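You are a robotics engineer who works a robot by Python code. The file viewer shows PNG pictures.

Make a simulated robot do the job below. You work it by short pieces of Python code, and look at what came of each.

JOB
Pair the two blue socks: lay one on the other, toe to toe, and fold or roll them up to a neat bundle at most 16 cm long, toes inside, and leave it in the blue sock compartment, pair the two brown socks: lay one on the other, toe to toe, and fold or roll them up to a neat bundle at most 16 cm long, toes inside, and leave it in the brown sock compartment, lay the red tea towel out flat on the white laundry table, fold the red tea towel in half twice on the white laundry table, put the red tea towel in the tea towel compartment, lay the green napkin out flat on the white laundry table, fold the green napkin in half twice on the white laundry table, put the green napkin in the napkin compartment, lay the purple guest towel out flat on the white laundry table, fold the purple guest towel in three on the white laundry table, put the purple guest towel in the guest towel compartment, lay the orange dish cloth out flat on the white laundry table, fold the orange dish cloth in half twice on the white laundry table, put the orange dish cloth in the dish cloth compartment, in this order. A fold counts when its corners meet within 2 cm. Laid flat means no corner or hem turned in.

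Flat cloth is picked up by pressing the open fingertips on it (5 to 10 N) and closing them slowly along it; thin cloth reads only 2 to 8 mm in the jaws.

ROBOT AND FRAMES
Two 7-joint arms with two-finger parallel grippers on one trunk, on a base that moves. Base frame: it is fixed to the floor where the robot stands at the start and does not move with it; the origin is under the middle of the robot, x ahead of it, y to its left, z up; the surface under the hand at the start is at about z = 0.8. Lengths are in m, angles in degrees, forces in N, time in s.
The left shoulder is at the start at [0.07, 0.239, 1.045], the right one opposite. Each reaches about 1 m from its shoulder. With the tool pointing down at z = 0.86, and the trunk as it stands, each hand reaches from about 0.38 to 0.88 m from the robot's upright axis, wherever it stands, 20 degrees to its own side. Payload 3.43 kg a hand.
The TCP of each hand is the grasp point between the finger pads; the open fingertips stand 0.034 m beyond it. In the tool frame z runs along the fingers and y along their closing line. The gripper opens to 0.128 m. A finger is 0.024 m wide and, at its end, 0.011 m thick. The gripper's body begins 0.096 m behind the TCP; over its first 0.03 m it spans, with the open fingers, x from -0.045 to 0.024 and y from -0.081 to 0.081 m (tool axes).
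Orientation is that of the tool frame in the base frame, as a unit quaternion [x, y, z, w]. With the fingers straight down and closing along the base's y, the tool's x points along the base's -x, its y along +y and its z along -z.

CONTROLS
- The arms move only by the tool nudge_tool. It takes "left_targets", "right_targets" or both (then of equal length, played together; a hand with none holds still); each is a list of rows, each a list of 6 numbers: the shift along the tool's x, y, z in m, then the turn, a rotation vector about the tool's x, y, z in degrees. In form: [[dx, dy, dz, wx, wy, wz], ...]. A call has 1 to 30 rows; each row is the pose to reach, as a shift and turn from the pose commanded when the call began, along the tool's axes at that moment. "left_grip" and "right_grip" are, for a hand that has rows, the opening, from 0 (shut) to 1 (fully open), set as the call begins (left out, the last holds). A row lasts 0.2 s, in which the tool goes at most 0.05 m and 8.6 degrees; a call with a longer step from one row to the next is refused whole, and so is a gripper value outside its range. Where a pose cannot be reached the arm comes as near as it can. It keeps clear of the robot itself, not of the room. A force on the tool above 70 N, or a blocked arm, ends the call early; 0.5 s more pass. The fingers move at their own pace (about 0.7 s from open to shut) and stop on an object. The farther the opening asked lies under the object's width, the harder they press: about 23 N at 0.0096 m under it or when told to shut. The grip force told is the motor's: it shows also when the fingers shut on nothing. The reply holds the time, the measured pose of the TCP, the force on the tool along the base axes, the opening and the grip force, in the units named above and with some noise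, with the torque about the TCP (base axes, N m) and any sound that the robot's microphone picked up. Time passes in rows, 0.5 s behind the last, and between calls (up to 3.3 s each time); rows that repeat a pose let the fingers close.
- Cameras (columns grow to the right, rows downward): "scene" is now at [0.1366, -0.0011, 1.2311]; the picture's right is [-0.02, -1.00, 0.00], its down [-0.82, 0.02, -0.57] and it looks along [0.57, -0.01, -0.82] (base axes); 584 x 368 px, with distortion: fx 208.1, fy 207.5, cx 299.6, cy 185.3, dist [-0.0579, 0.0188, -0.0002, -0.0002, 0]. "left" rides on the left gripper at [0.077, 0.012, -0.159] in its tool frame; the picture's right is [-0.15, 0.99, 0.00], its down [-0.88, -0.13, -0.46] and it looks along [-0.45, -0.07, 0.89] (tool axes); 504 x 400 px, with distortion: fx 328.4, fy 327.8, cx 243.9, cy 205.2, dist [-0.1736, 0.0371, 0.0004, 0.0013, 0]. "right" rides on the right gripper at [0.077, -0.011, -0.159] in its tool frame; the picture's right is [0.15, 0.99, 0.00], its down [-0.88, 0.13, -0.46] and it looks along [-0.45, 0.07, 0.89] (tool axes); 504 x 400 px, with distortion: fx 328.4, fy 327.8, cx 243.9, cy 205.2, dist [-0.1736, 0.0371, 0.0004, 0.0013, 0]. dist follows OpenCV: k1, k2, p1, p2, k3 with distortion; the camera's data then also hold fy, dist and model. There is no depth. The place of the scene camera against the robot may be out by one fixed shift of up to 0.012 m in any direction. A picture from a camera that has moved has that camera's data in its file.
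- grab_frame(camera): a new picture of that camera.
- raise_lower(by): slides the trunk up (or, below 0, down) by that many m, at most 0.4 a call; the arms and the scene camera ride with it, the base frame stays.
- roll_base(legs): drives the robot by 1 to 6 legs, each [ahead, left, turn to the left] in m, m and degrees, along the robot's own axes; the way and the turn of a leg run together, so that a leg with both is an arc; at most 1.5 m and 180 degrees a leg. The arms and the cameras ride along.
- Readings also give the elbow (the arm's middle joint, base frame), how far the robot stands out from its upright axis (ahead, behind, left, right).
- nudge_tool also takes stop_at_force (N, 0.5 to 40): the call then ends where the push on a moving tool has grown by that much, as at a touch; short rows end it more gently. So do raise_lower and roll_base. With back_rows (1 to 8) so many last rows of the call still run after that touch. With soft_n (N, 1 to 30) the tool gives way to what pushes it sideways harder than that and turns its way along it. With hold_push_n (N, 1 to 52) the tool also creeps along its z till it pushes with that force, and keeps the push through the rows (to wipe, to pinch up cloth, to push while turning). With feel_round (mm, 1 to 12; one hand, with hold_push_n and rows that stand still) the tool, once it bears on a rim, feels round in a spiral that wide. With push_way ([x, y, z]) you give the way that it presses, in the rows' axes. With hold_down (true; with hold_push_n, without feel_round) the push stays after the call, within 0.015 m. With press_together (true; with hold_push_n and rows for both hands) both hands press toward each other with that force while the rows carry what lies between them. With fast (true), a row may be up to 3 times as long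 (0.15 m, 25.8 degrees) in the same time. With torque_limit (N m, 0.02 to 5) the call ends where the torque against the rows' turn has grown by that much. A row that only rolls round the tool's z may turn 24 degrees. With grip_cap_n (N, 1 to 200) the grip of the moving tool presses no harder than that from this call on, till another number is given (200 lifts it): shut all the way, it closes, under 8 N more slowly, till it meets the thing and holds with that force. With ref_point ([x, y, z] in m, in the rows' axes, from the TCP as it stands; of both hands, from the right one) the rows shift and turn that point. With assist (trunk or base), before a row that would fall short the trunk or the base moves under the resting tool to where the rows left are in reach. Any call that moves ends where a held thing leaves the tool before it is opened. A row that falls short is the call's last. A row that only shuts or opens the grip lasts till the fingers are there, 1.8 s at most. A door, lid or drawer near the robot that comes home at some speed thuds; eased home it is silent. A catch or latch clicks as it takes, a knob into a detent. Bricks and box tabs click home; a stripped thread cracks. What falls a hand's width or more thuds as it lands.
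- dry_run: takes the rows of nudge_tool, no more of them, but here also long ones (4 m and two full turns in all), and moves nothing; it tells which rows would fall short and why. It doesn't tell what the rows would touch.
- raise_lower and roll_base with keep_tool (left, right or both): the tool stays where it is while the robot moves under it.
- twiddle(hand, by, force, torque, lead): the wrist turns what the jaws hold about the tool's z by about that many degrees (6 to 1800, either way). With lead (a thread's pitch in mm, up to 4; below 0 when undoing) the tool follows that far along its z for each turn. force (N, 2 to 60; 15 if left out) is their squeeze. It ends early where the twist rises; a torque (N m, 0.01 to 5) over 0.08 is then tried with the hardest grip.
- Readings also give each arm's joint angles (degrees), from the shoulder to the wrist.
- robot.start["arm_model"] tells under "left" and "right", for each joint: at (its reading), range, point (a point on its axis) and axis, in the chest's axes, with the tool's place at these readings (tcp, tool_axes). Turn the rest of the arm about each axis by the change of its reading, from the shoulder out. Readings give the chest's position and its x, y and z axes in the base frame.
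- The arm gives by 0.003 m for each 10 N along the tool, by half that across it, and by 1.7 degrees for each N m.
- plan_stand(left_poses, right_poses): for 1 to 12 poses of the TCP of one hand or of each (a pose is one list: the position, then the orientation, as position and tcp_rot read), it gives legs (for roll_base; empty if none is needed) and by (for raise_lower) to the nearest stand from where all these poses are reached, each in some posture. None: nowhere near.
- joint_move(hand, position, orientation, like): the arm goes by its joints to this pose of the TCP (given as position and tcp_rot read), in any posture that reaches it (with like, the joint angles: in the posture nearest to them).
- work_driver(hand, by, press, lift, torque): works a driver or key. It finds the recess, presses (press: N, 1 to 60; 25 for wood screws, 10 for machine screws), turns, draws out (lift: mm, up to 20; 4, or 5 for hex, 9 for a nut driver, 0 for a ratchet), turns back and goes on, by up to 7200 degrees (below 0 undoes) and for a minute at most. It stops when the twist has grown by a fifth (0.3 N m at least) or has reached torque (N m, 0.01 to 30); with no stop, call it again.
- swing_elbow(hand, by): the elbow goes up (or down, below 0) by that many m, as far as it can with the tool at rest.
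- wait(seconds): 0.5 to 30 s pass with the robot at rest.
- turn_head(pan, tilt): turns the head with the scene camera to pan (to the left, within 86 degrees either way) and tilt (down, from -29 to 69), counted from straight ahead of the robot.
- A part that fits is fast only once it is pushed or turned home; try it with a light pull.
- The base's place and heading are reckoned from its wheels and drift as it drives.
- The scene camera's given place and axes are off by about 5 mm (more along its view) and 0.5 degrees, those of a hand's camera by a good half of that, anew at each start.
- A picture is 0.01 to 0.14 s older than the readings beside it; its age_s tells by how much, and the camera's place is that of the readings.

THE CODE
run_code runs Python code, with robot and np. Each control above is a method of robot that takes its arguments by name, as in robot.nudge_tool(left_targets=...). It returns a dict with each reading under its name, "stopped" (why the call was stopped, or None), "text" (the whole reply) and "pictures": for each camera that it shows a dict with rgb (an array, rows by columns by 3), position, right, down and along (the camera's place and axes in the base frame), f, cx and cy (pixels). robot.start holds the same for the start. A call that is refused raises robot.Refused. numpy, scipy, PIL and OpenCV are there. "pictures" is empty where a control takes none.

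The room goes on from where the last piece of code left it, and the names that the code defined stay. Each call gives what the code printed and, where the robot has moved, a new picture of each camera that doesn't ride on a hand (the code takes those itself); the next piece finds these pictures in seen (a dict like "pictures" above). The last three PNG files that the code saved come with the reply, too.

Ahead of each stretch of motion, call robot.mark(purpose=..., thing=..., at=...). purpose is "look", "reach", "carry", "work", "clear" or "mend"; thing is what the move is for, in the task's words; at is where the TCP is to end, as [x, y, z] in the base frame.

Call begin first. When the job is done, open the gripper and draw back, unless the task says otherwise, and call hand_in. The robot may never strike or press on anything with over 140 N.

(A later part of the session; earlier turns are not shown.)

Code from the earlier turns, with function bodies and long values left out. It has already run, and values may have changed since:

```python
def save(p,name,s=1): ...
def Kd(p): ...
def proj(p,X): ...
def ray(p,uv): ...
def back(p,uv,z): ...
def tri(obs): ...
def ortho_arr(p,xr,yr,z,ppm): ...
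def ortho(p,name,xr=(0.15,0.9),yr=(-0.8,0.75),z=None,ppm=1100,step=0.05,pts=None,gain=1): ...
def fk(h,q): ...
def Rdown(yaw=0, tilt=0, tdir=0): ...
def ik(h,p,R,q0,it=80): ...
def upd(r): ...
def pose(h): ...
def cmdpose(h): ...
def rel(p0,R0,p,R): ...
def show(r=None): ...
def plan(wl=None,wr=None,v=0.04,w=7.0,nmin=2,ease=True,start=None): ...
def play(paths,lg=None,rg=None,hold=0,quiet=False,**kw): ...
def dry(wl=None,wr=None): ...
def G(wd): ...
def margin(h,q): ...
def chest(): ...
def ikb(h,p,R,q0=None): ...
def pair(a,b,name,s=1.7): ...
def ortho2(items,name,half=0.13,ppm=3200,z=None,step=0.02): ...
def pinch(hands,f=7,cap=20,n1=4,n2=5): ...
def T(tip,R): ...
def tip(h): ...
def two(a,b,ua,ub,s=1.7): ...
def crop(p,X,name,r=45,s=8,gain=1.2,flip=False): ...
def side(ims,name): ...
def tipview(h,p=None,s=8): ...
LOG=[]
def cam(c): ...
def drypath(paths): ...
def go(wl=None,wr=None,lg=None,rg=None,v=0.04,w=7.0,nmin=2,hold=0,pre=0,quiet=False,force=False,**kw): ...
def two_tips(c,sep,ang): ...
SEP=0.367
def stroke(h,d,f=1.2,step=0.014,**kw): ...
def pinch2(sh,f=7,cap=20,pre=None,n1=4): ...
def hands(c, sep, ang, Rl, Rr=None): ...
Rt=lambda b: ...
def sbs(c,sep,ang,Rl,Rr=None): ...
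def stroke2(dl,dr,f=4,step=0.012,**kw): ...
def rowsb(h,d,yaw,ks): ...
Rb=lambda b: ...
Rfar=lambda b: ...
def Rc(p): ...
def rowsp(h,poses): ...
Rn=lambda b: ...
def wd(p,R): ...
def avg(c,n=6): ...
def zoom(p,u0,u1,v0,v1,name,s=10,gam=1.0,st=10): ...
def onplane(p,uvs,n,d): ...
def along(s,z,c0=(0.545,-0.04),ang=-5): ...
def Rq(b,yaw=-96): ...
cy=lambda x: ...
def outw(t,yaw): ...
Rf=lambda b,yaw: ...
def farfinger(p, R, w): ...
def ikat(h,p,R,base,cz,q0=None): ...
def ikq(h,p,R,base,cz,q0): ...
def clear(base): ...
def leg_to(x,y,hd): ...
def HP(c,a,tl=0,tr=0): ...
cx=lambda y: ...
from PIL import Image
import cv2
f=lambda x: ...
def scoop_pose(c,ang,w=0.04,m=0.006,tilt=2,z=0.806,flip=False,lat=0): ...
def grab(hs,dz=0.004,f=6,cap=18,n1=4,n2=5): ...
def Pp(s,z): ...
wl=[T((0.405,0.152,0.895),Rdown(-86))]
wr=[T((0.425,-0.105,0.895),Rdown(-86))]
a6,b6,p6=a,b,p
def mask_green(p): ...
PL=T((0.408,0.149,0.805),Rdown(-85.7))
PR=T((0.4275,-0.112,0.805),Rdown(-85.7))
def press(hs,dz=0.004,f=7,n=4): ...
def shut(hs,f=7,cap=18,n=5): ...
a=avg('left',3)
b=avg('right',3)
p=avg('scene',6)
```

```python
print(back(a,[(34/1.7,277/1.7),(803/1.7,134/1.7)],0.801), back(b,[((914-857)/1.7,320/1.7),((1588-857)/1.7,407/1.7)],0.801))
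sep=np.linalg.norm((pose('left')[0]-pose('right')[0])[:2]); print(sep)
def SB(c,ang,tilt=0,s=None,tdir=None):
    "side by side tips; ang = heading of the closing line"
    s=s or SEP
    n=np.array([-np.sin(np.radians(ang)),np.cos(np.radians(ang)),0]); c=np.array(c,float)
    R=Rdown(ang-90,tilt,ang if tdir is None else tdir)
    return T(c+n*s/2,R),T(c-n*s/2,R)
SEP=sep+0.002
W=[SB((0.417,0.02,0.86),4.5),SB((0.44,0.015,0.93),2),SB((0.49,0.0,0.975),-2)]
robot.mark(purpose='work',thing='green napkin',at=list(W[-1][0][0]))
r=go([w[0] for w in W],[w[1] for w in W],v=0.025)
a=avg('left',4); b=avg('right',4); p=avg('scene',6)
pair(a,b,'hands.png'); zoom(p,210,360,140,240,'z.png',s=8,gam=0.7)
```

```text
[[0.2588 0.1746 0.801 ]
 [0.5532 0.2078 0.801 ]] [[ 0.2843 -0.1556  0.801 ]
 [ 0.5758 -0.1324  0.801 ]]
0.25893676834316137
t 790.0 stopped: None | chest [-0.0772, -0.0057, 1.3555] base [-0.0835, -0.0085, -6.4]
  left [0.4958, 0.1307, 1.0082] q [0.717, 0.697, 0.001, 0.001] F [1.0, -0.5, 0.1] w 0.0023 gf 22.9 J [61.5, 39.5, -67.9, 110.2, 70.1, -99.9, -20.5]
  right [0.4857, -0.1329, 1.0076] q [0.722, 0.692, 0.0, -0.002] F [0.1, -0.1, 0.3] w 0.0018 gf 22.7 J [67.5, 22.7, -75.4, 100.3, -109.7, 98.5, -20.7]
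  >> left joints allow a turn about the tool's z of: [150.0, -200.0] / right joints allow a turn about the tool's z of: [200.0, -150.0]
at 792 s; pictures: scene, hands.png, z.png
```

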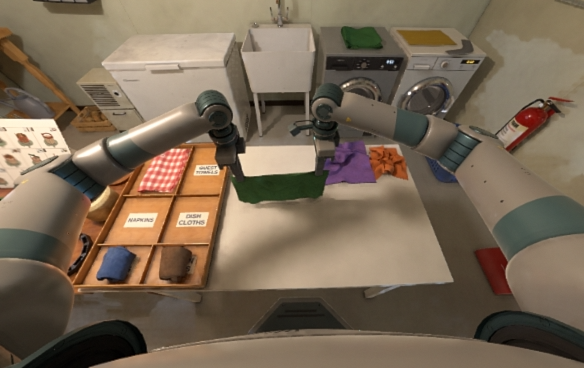

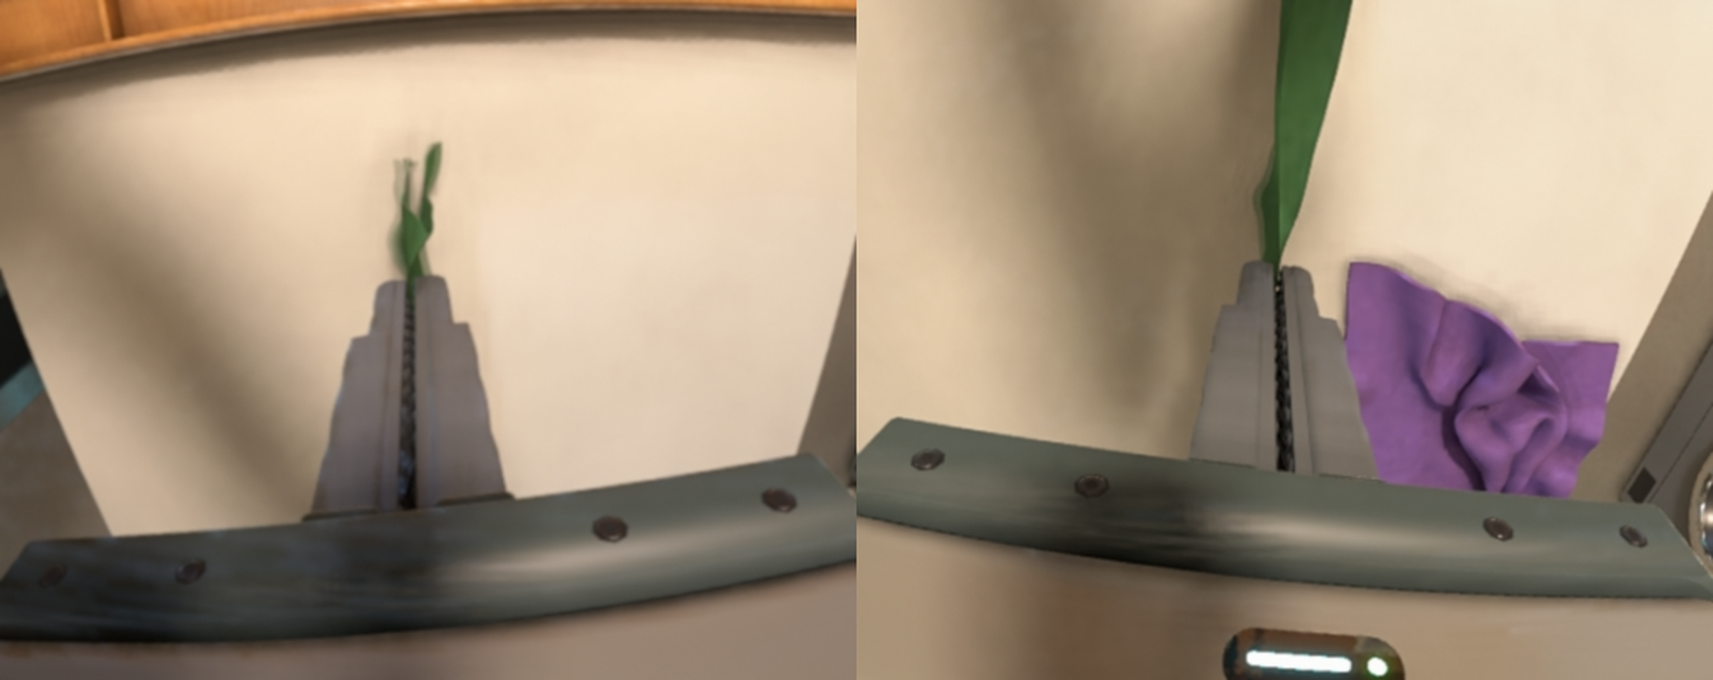

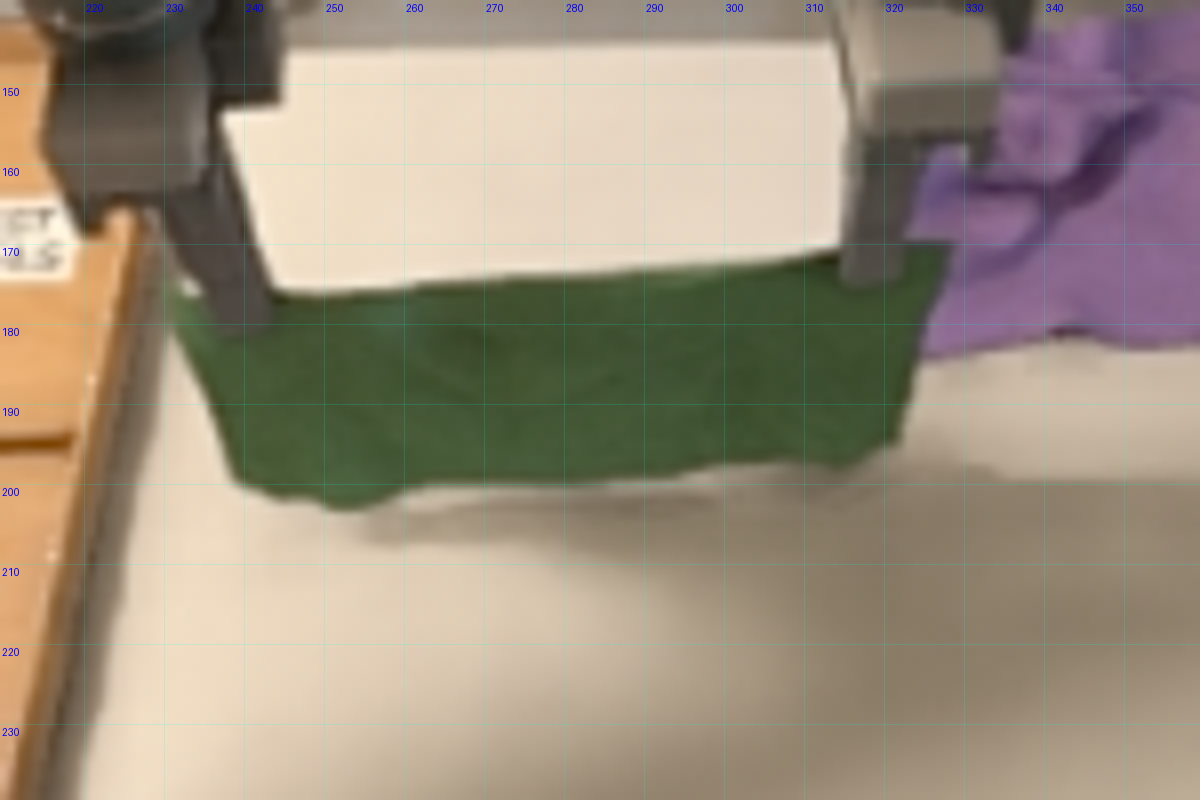

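```python
W=[SB((0.482,0.0,0.945),-2,3),SB((0.44,0.0,0.915),-3,10),SB((0.385,0.003,0.875),-4,17),SB((0.335,0.005,0.835),-5,22),SB((0.30,0.008,0.815),-5,25)]
robot.mark(purpose='work',thing='green napkin',at=list(W[-1][0][0]))
r=go([w[0] for w in W],[w[1] for w in W],v=0.02)
a=avg('left',4); b=avg('right',4); p=avg('scene',6)
pair(a,b,'hands.png'); ortho(p,'o.png',xr=(0.2,0.55),yr=(-0.22,0.23),z=0.802,ppm=2200,step=0.02,gain=1.3)
```

```text
t 795.2 stopped: None | chest [-0.0793, -0.0044, 1.3548] base [-0.0835, -0.0085, -6.4]
  left [0.2961, 0.1405, 0.8466] q [0.722, 0.658, 0.145, 0.157] F [0.7, -0.2, 0.5] w 0.0023 gf 22.3 J [31.8, 45.4, -88.6, 136.8, 7.9, -92.1, 0.5]
  right [0.275, -0.1216, 0.8458] q [0.719, 0.66, 0.147, 0.161] F [-0.3, 0.3, -0.1] w 0.0018 gf 23.2 J [50.8, 25.7, -109.7, 130.6, -164.2, 97.3, 19.3]
  >> left joints allow a turn about the tool's z of: [220.0, -260.0] / right joints allow a turn about the tool's z of: [150.0, -230.0]
at 795 s; pictures: scene, hands.png, o.png
```

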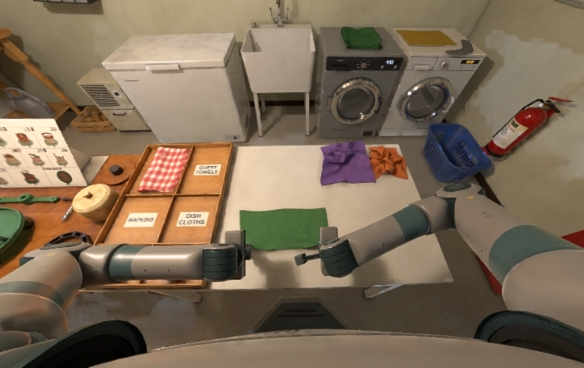

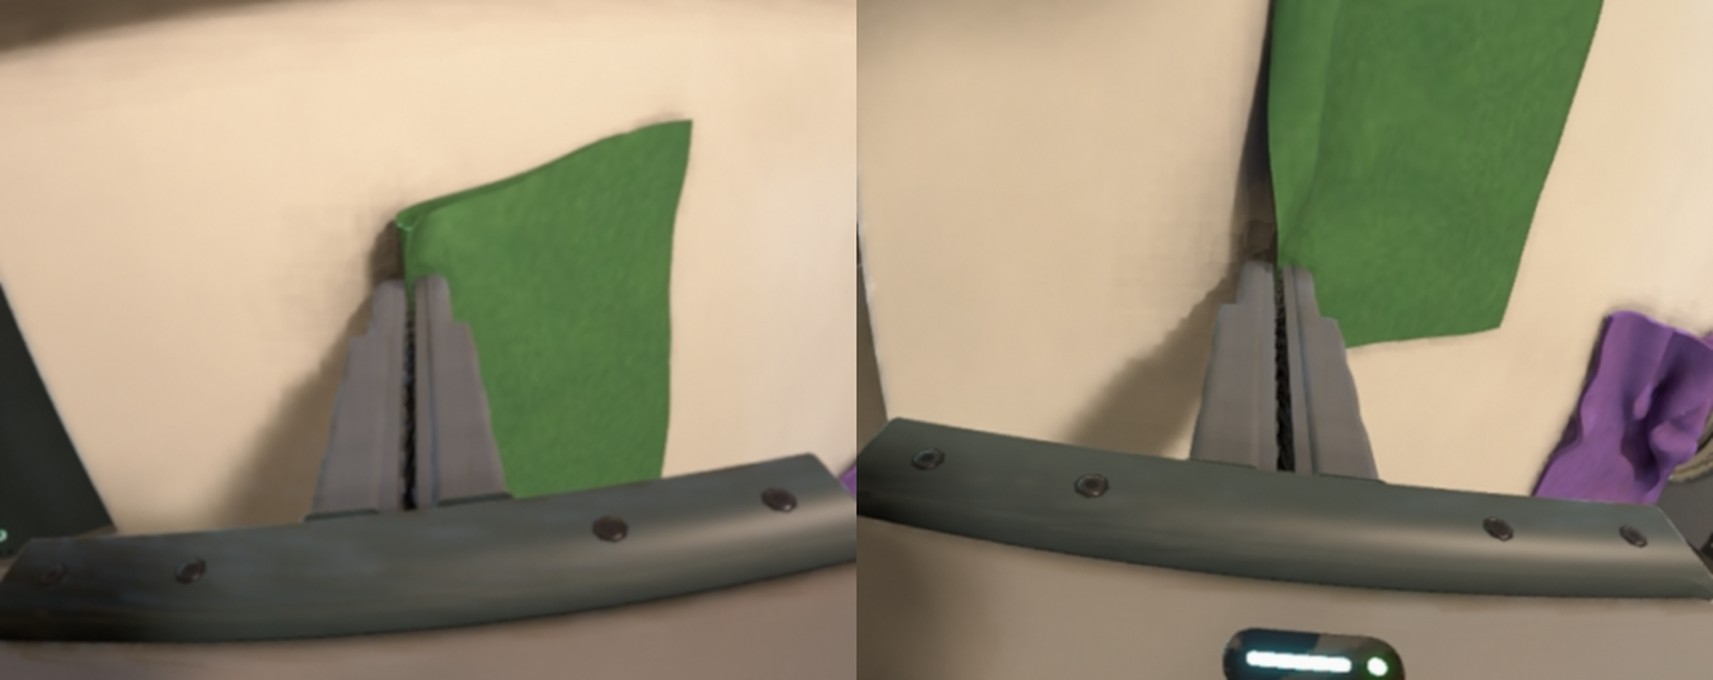

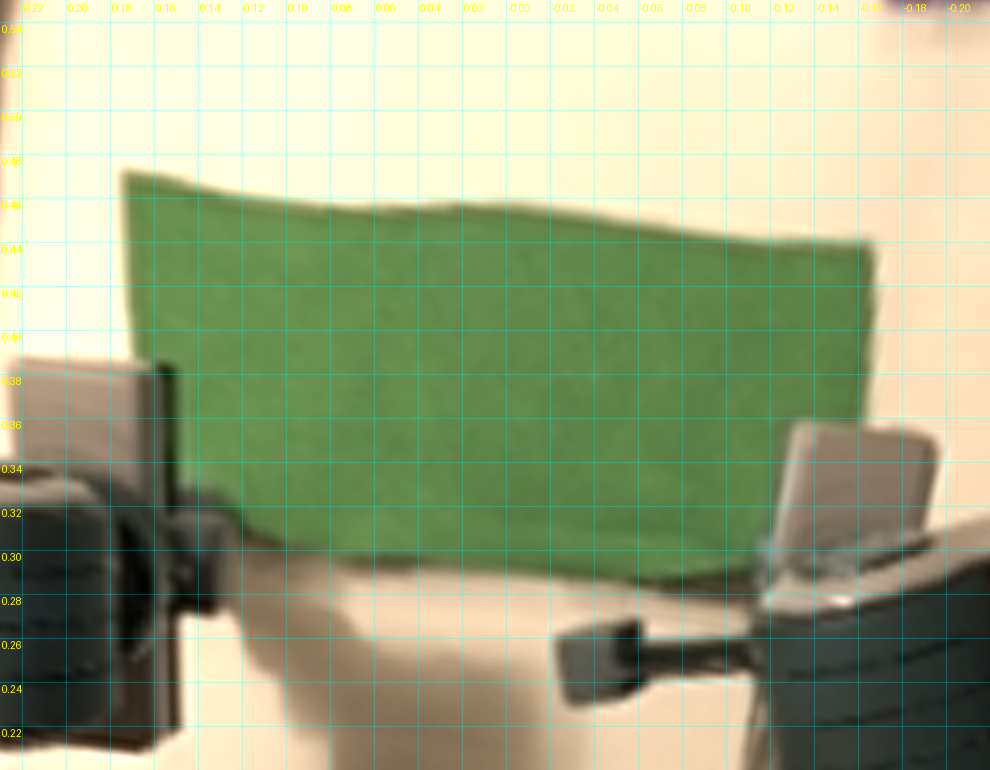

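```python
a=avg('left',8); b=avg('right',8)
zoom(a,220,420,50,170,'za.png',s=7,gam=0.6)
zoom(b,270,400,150,230,'zb.png',s=9,gam=0.6)
print(back(a,[(692/1.7,120/1.7)],0.803),back(b,[((1501-857)/1.7,327/1.7)],0.803))
```

```text
[[0.4773 0.1712 0.803 ]] [[ 0.4362 -0.1644  0.803 ]]
at 795 s; pictures: za.png, zb.png
```

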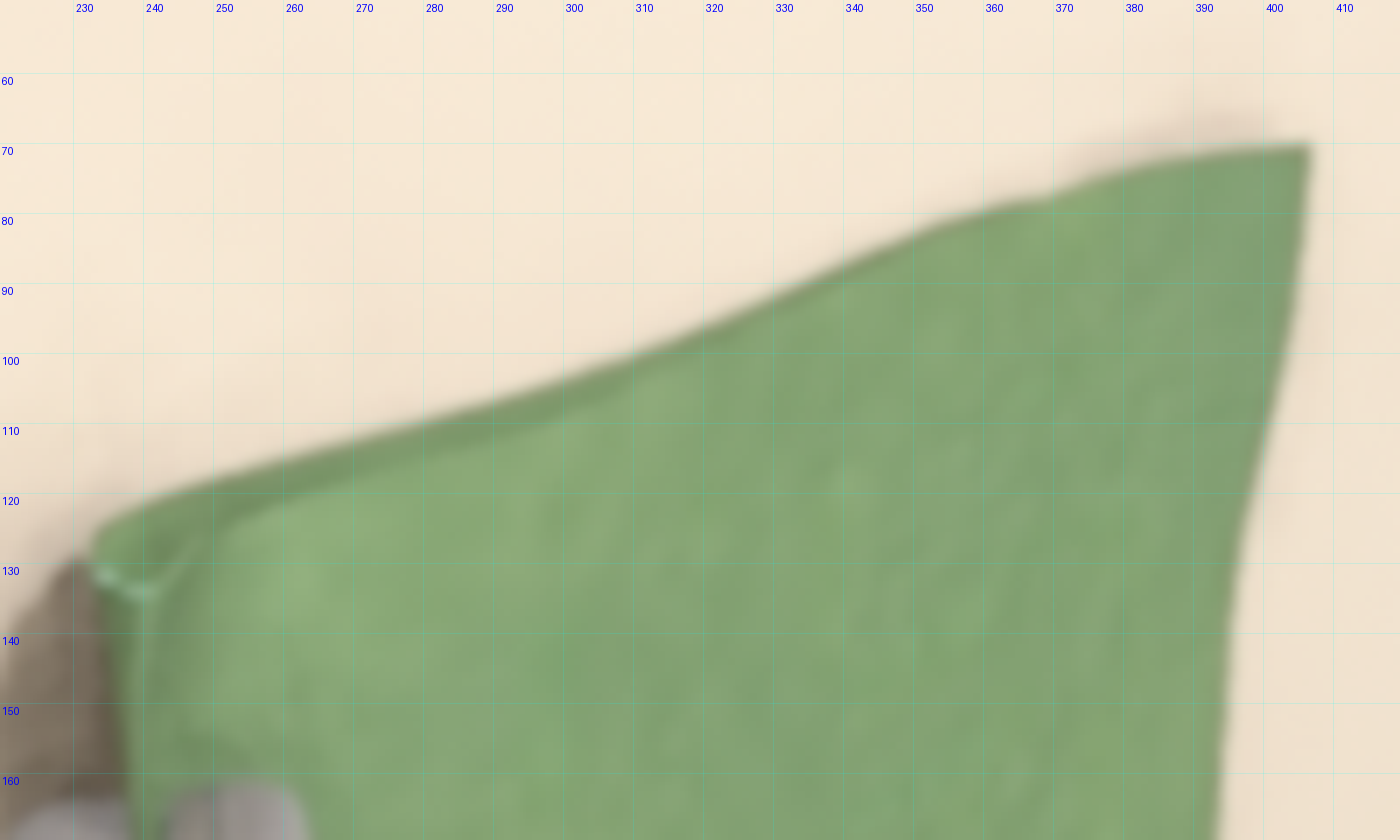

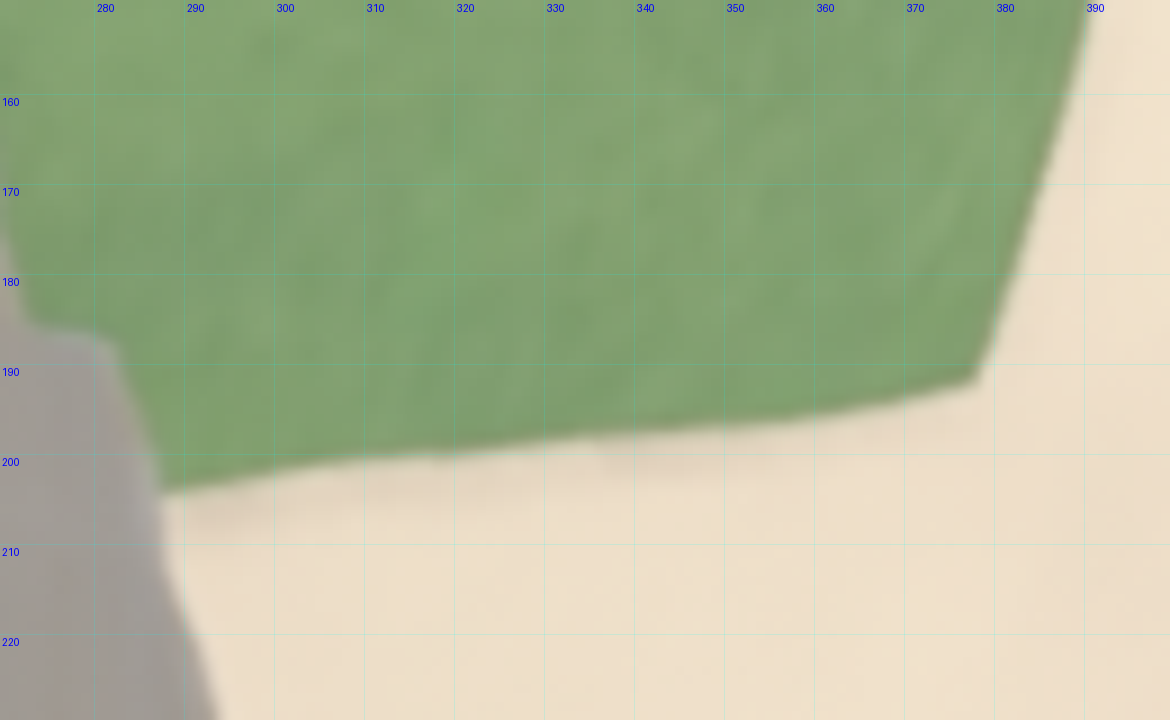

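```python
robot.mark(purpose='clear',thing='green napkin',at=[0.36,0.14,0.93])
W=[SB((0.298,0.008,0.816),-5,25),SB((0.287,0.009,0.845),-5,20),SB((0.33,0.005,0.88),-5,8,s=0.27),SB((0.385,0.002,0.89),-5,0,s=0.27)]
r=go([w[0] for w in W],[w[1] for w in W],lg=G(0.046),rg=G(0.046),v=0.03,pre=2)
a=avg('left',6); b=avg('right',6); p=avg('scene',6); a7,b7,p7=a,b,p
pair(a,b,'hands.png')
ortho(a,'oa.png',xr=(0.26,0.50),yr=(0.0,0.21),z=0.803,ppm=4000,step=0.02,gain=1.3)
ortho(b,'ob.png',xr=(0.24,0.48),yr=(-0.2,0.01),z=0.803,ppm=4000,step=0.02,gain=1.3)
```

```text
t 797.8 stopped: None | chest [-0.0779, -0.005, 1.3522] base [-0.0835, -0.0085, -6.4]
  left [0.397, 0.1369, 0.9254] q [0.737, 0.675, 0.0, 0.002] F [0.1, 0.2, -0.2] w 0.0464 gf 0.2 J [50.2, 43.1, -72.5, 122.5, 59.9, -95.2, -15.1]
  right [0.373, -0.1314, 0.9246] q [0.736, 0.677, 0.0, 0.0] F [0.0, 0.0, 0.3] w 0.0458 gf 0.0 J [65.3, 27.8, -91.5, 116.1, -115.6, 88.0, -2.7]
  >> left joints allow a turn about the tool's z of: [170.0, -200.0] / right joints allow a turn about the tool's z of: [190.0, -180.0]
at 798 s; pictures: scene, hands.png, oa.png, ob.png
```

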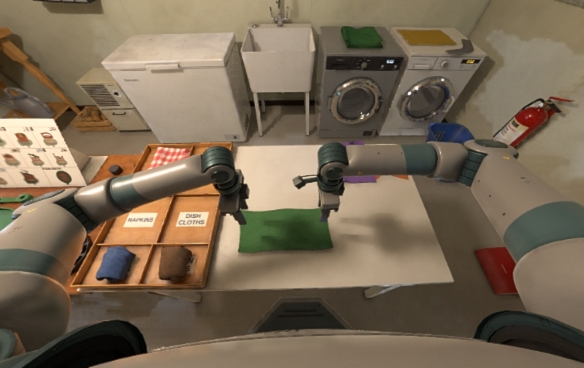

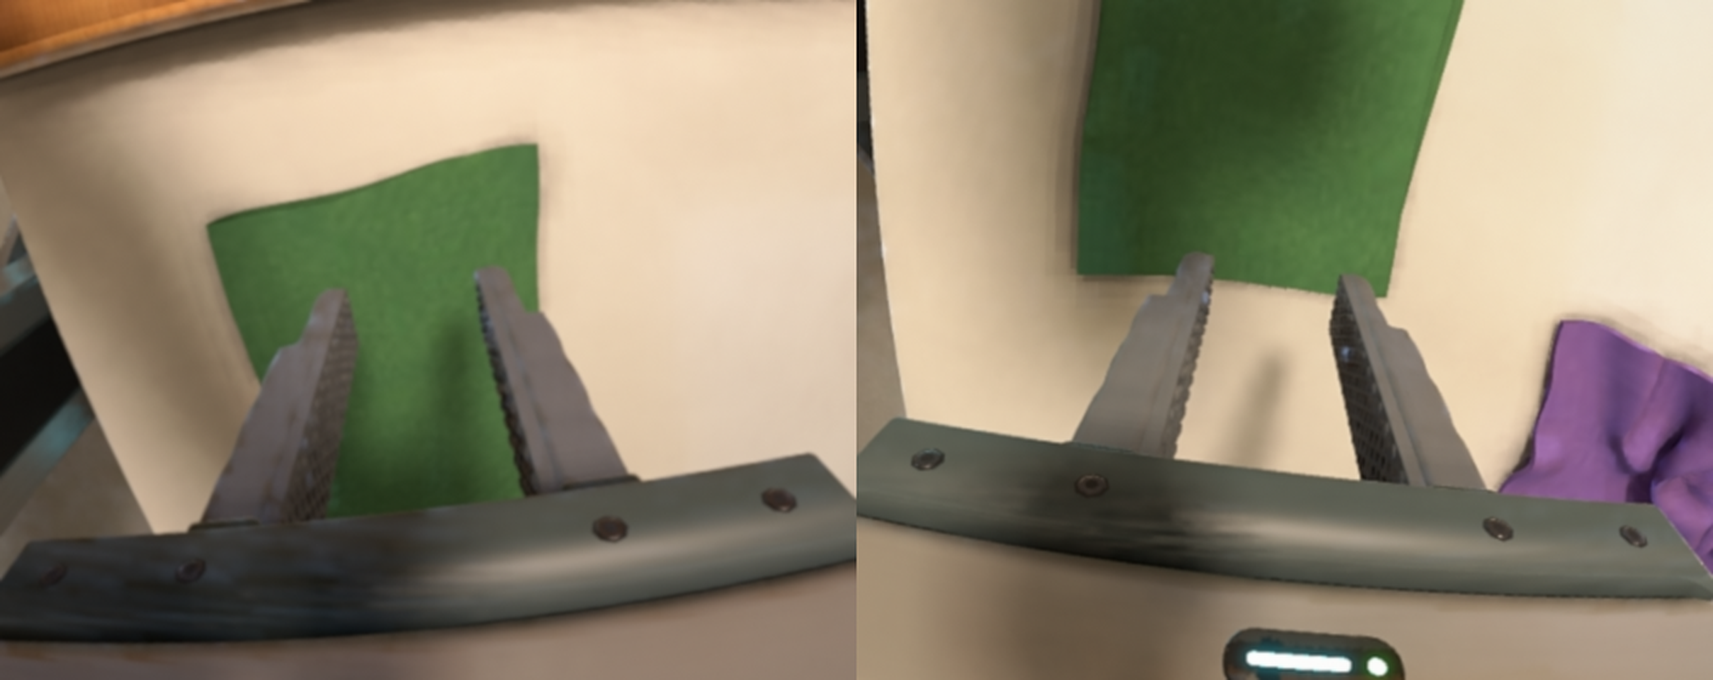

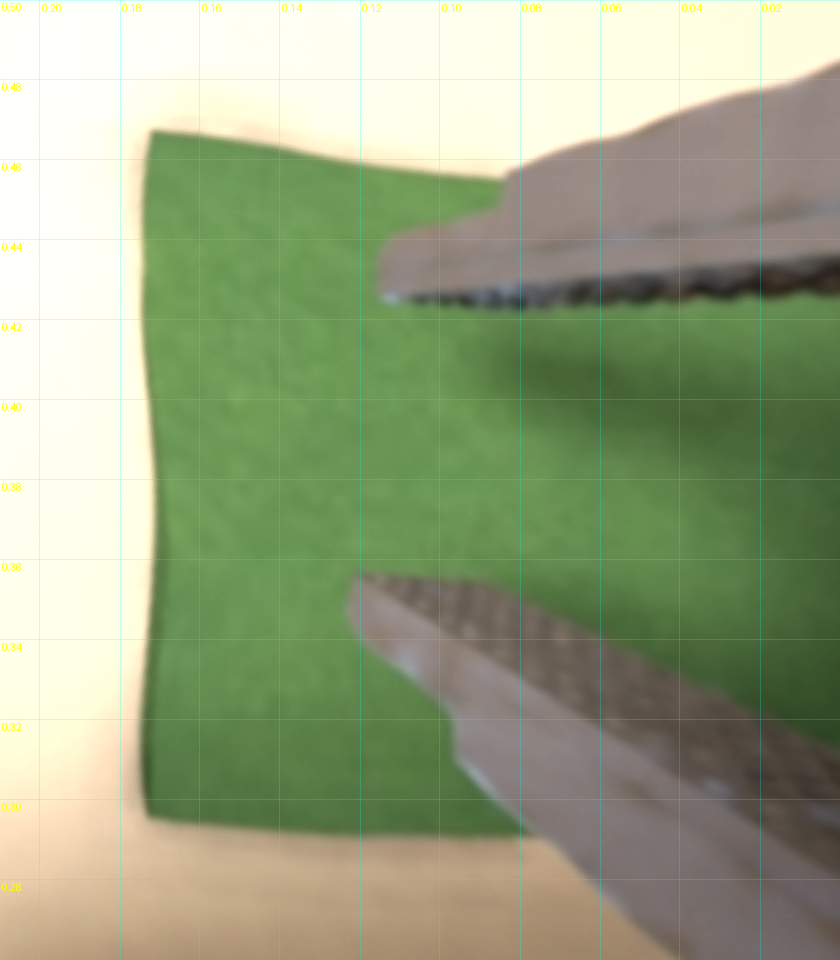

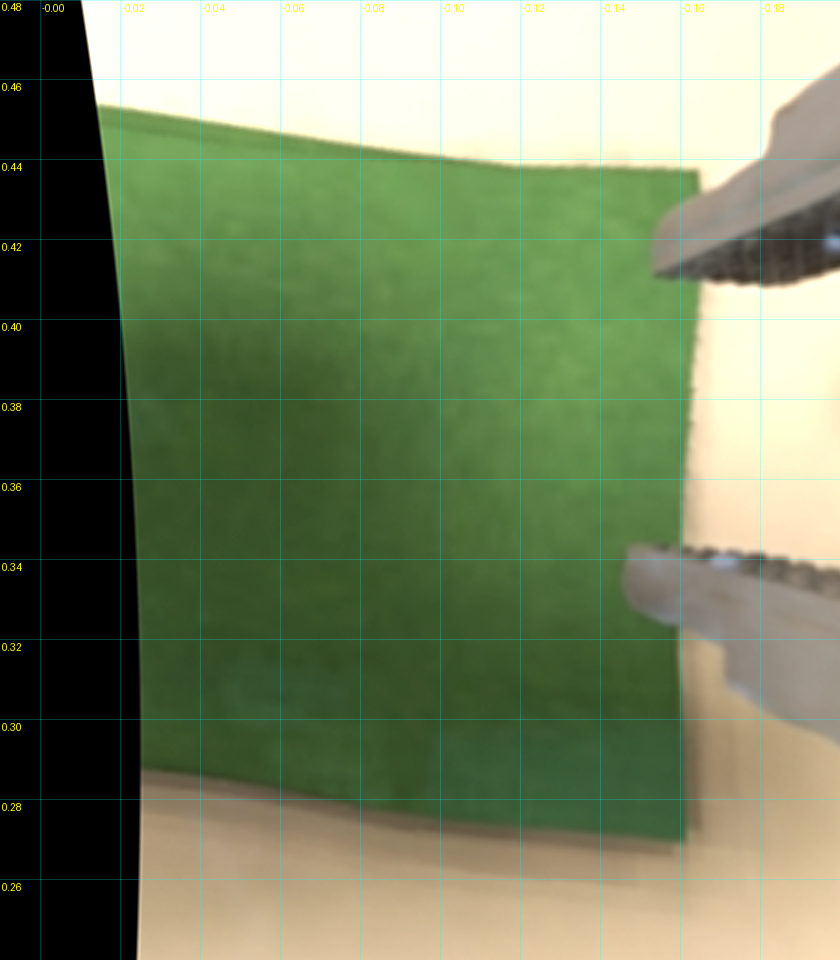

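```python
aprev=[e[2] for e in LOG if e[0]=='left' and abs(e[1]-795.2)<0.1][0]; bprev=[e[2] for e in LOG if e[0]=='right' and abs(e[1]-795.2)<0.1][0]
print('FL',tri([(aprev,(406.7,70)),(a,(537.5/1.7,144/1.7))]))
print('FR',tri([(bprev,(378,192.3)),(b,((1387-857)/1.7,297/1.7))]))
zoom(a,250,340,65,130,'za.png',s=12,gam=0.6)
def FN(c,s,ang,tl=0,tr=0,lean=0,ld=0):
    "left far / right near, cameras outward; ang = heading of the line right->left"
    d=np.array([np.cos(np.radians(ang)),np.sin(np.radians(ang)),0]); c=np.array(c,float)
    from scipy.spatial.transform import Rotation as Ro
    L=Ro.from_rotvec(np.radians(lean)*d).as_matrix()   # lean>0: tips toward +n (left of d)
    Rl=L@Rdown(ang-180,tl,ang+180); Rr=L@Rdown(ang,tr,ang)
    return T(c+d*s/2,Rl),T(c-d*s/2,Rr)
for s,tl in [(0.11,0),(0.11,4),(0.11,8),(0.12,0)]:
    W=[FN((0.37,0.005,0.86),s+0.06,-4,tl,tl),FN((0.37,0.005,0.805),s,-4,tl,tl)]
    pa=plan([w[0] for w in W],[w[1] for w in W]); print(s,tl,len(pa['left'])); print(drypath(pa))
```

```text
FL (array([0.4662, 0.1736, 0.812 ]), [0.0005, 0.0005])
FR (array([ 0.4389, -0.1662,  0.7999]), [0.0002, 0.0002])
0.11 0 16
True
0.11 4 16
True
0.11 8 16
True
0.12 0 16
True
at 798 s; pictures: scene, za.png
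```

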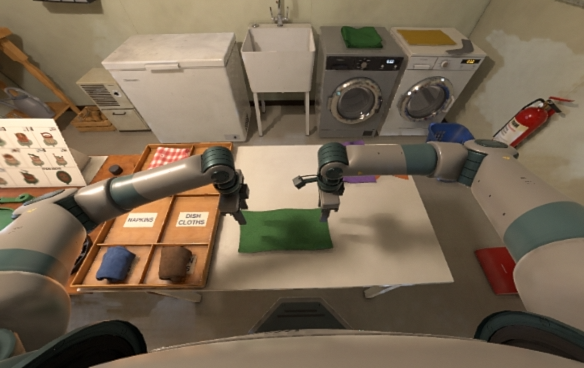

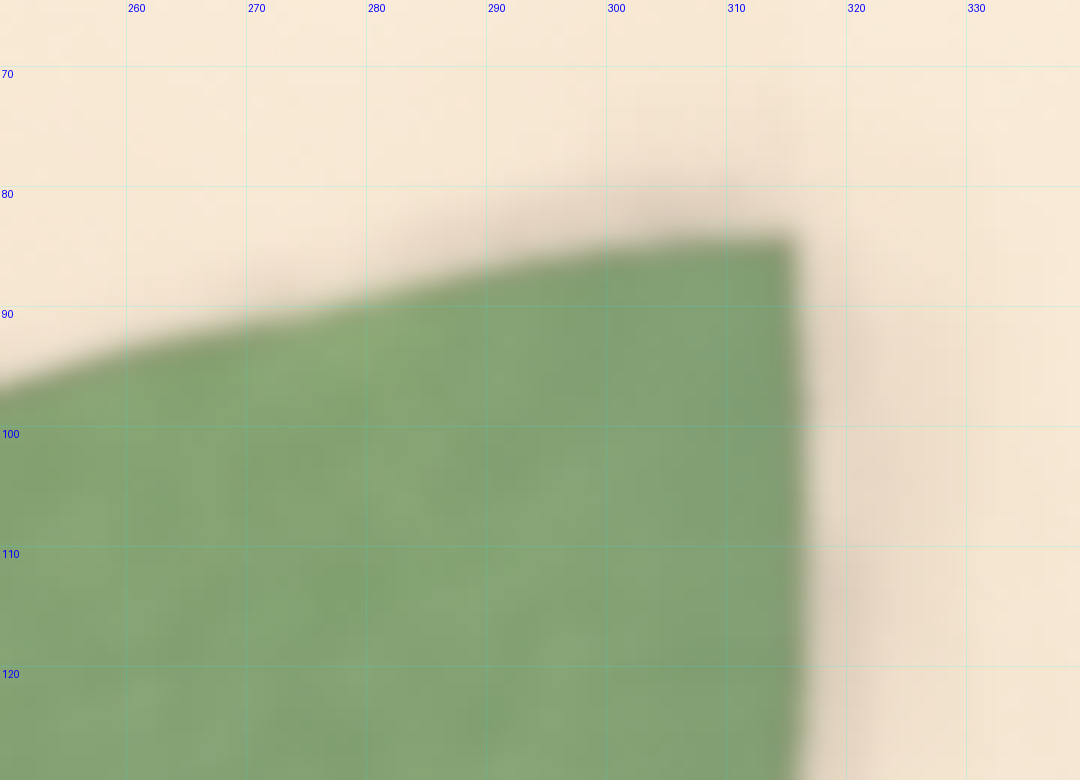

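```python
P=T((0.452,0.16,0.83),Rdown(-135,47,-135))
robot.mark(purpose='look',thing='green napkin corner',at=list(P[0]))
r=go([T((0.43,0.15,0.86),Rdown(-115,24,-130)),P],None,lg=G(0.08),v=0.035)
a=avg('left',10); a8=a
uv=proj(a,np.array([0.466,0.1736,0.812]))[0]; print(uv, a['position'])
zoom(a,int(uv[0]-70),int(uv[0]+70),int(uv[1]-45),int(uv[1]+35),'za.png',s=9,gam=0.6)
```

```text
t 800.3 stopped: None | chest [-0.0777, -0.0049, 1.3535] base [-0.0835, -0.0085, -6.4]
  left [0.4687, 0.1775, 0.8528] q [0.847, 0.352, -0.367, 0.153] F [0.4, 0.3, 1.1] w 0.08 gf 0.1 J [45.7, 39.7, -63.5, 69.1, 105.9, -88.4, -110.1]
  right [0.3726, -0.1313, 0.9247] q [0.736, 0.677, 0.002, 0.001] F [0.6, -0.1, 1.2] w 0.0458 gf 0.2 J [65.2, 27.9, -91.5, 116.2, -115.9, 88.0, -2.6]
  >> left joints allow a turn about the tool's z of: [60.0, -290.0]
[238.9521 142.7402] [0.596  0.2904 0.9046]
at 800 s; pictures: scene, za.png
```

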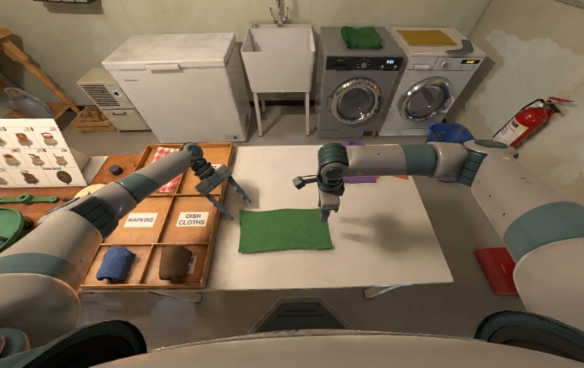

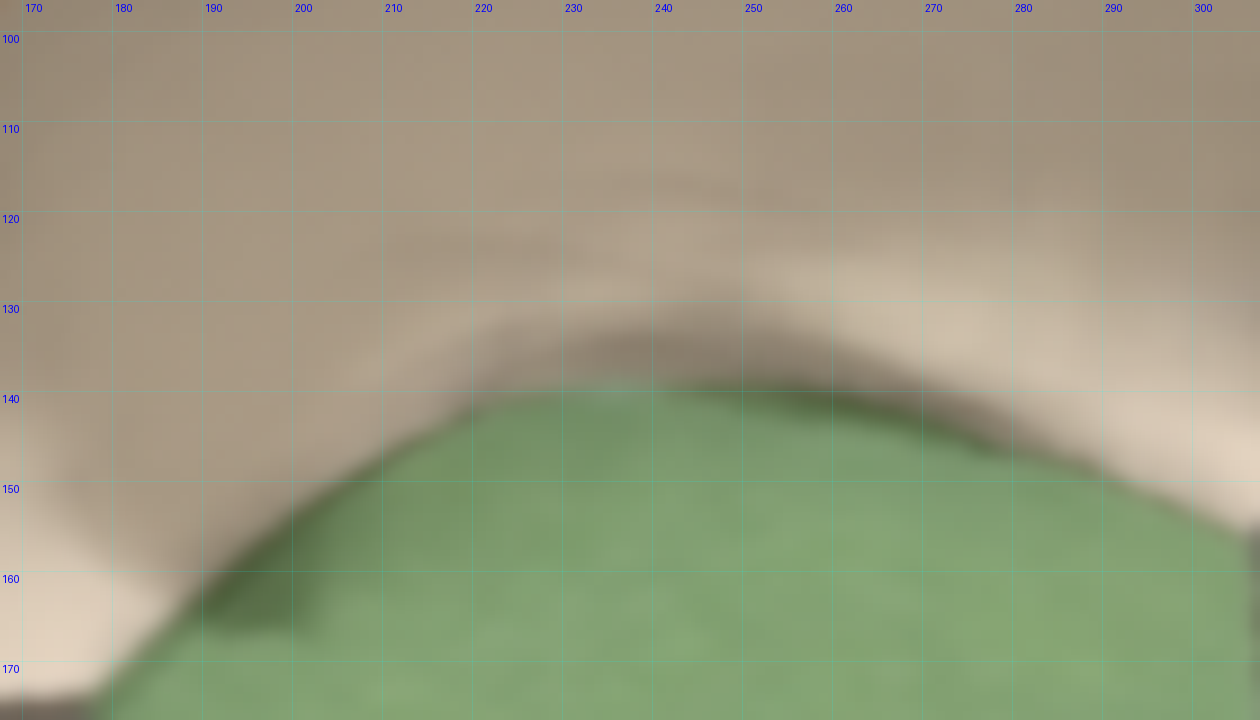

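```python
for z in (0.801,0.805,0.81): print(z, back(a8,[(238,139.5),(248,139),(258,139.5),(268,142),(277,146.5),(220,142),(205,150)],z).round(4).tolist())
im=np.asarray(avg('left',20)['rgb']).astype(float)
c=im[120:165,200:300]; g=c[...,1]/(c[...,0]+1)
f=lambda x:cv2.resize(x.astype(np.float32),None,fx=13,fy=13,interpolation=cv2.INTER_CUBIC)
A=np.clip(f((c-c.min())/(np.percentile(c,70)-c.min())*255),0,255).astype(np.uint8)
Image.fromarray(A[::-1,::-1]).save('g.png'); save(a8,'a.png',2)
```

```text
0.801 [[0.4538, 0.1631, 0.801], [0.4574, 0.1576, 0.801], [0.4601, 0.1512, 0.801], [0.4608, 0.1426, 0.801], [0.4591, 0.1322, 0.801], [0.4455, 0.1716, 0.801], [0.4316, 0.1742, 0.801]]
0.805 [[0.4592, 0.168, 0.805], [0.4628, 0.1627, 0.805], [0.4654, 0.1565, 0.805], [0.466, 0.1483, 0.805], [0.4644, 0.1383, 0.805], [0.4513, 0.1762, 0.805], [0.4379, 0.1787, 0.805]]
0.81 [[0.4661, 0.1741, 0.81], [0.4695, 0.1691, 0.81], [0.4719, 0.1633, 0.81], [0.4726, 0.1555, 0.81], [0.471, 0.146, 0.81], [0.4586, 0.1819, 0.81], [0.4459, 0.1843, 0.81]]
at 800 s; pictures: g.png, a.png
```

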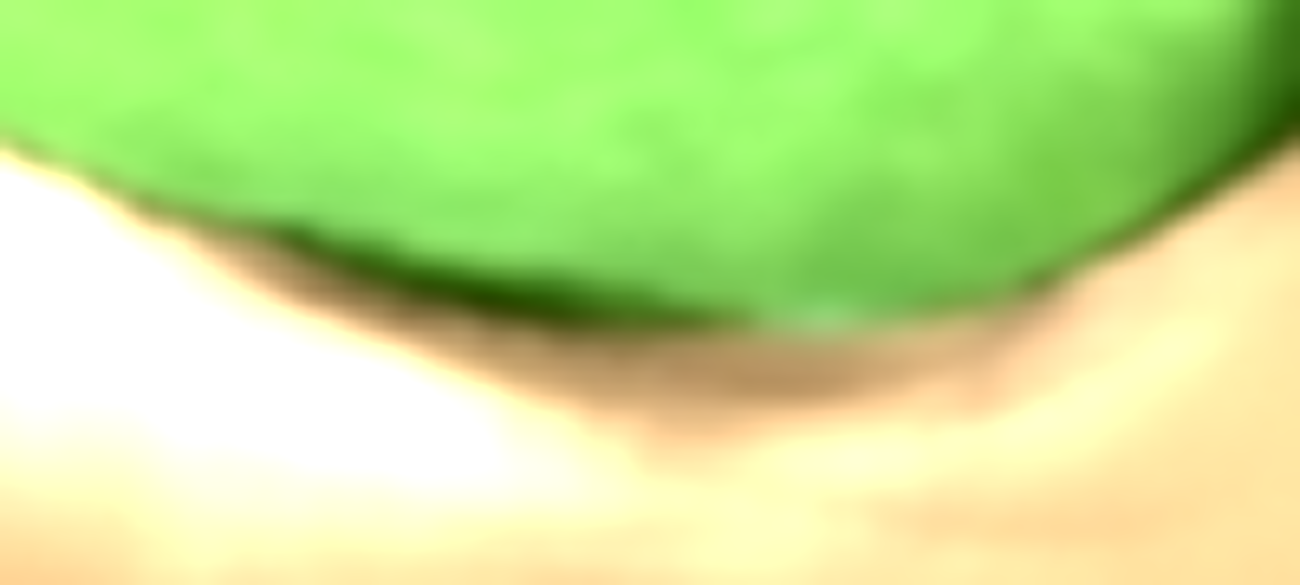

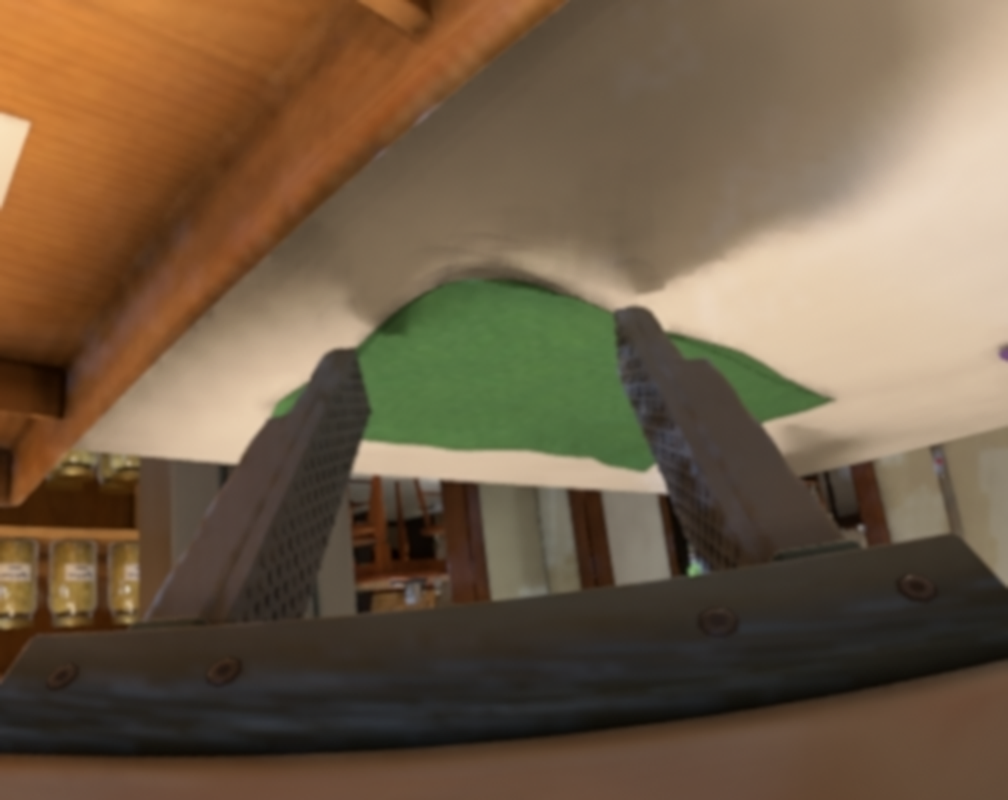

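```python
def fpose(p,R,w,toward):
    "TCP pose so that the inner tip edge of the finger lying toward 'toward' (xy) is at p"
    y=R[:,1]; s=np.sign(y[0]*toward[0]+y[1]*toward[1])
    return T(np.array(p,float)-s*y*w/2,R)
Rq_=Rdown(-182,8,-92); w=0.08
F_=lambda y,z,x=0.428: fpose((x,y,z),Rq_,w,(0,1))
robot.mark(purpose='mend',thing='green napkin corner',at=list(F_(0.138,0.83)[0]))
r=go([T((0.44,0.15,0.855),Rdown(-160,22,-130)),F_(0.184,0.825),F_(0.183,0.8035)],None,v=0.03,quiet=True)
a=avg('left',2); save(a,'a0.png',2)
r=go([F_(0.162,0.803),F_(0.149,0.815,0.425),F_(0.139,0.83,0.422)],None,v=0.009)
a=avg('left',4); zoom(a,130,350,60,260,'za.png',s=5,gam=0.6)
```

```text
t 805.0 stopped: None | chest [-0.0791, -0.0053, 1.3526] base [-0.0835, -0.0085, -6.4]
  left [0.42, 0.1033, 0.8703] q [0.997, -0.016, 0.002, 0.071] F [0.5, -0.3, 0.5] w 0.08 gf 0.0 J [48.7, 41.4, -76.1, 113.1, 58.4, -80.4, -107.1]
  right [0.3729, -0.1313, 0.9248] q [0.736, 0.677, 0.002, 0.001] F [-0.2, -0.7, -0.3] w 0.0458 gf 0.1 J [65.2, 27.8, -91.5, 116.2, -115.8, 88.0, -2.6]
  >> left joints allow a turn about the tool's z of: [70.0, -310.0]
at 805 s; pictures: scene, a0.png, za.png
```

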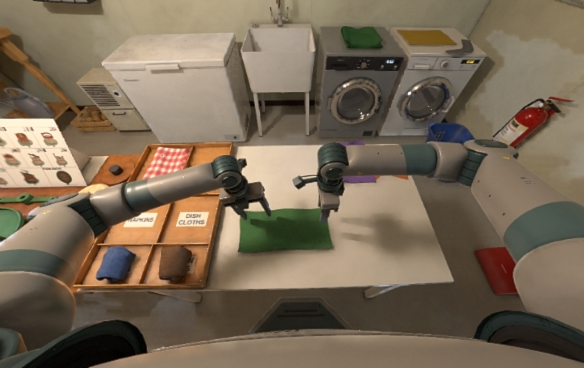

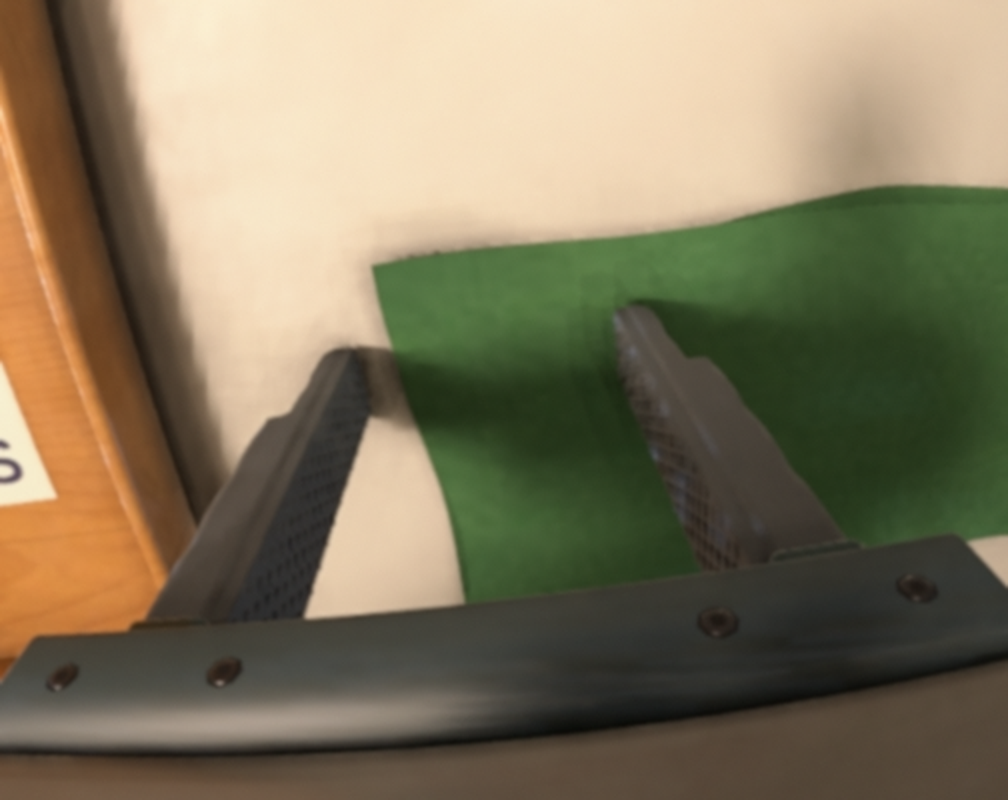

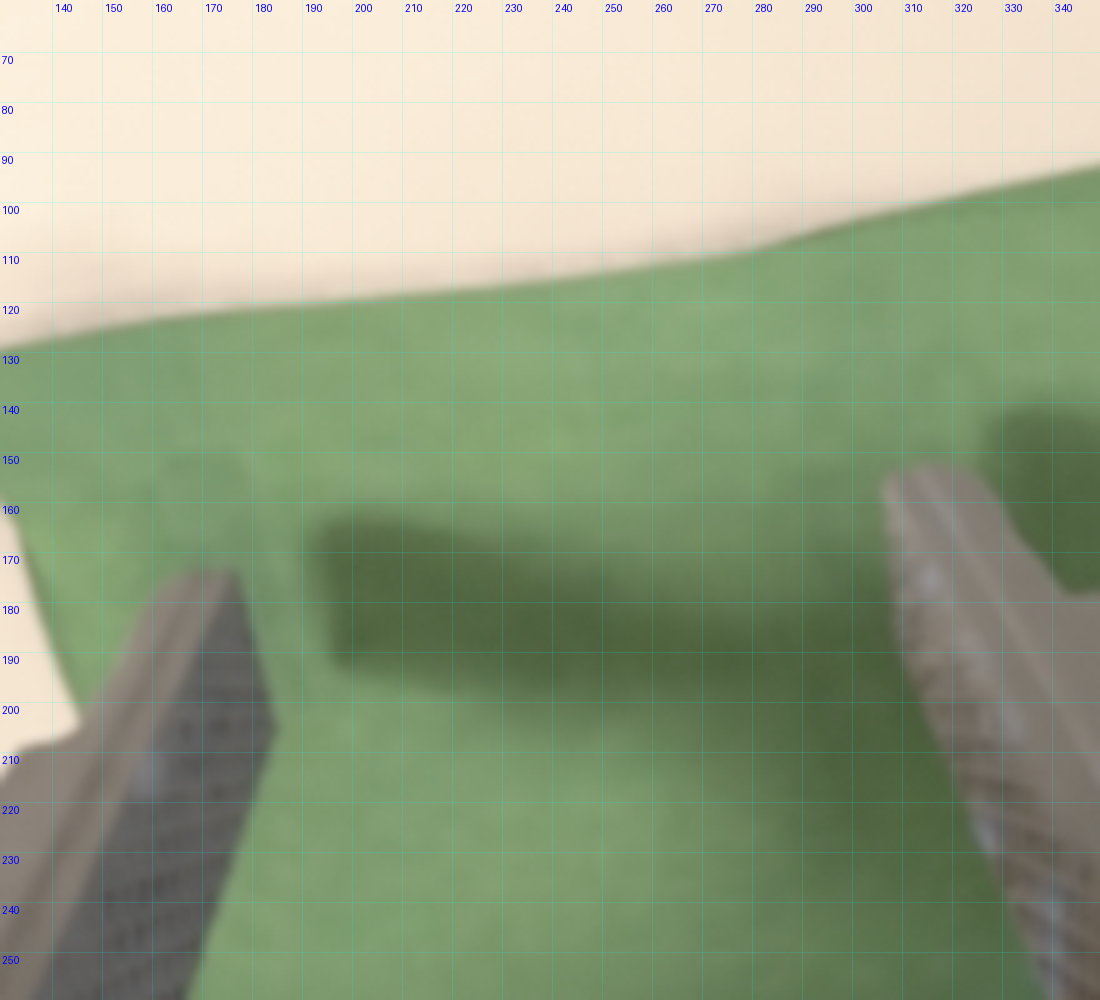

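```python
a=avg('left',8); a9=a
zoom(a,90,230,90,220,'za.png',s=8,gam=0.6)
ortho(a,'oa.png',xr=(0.28,0.50),yr=(0.0,0.21),z=0.803,ppm=4000,step=0.02,gain=1.3)
```

```text
at 805 s; pictures: za.png, oa.png
```

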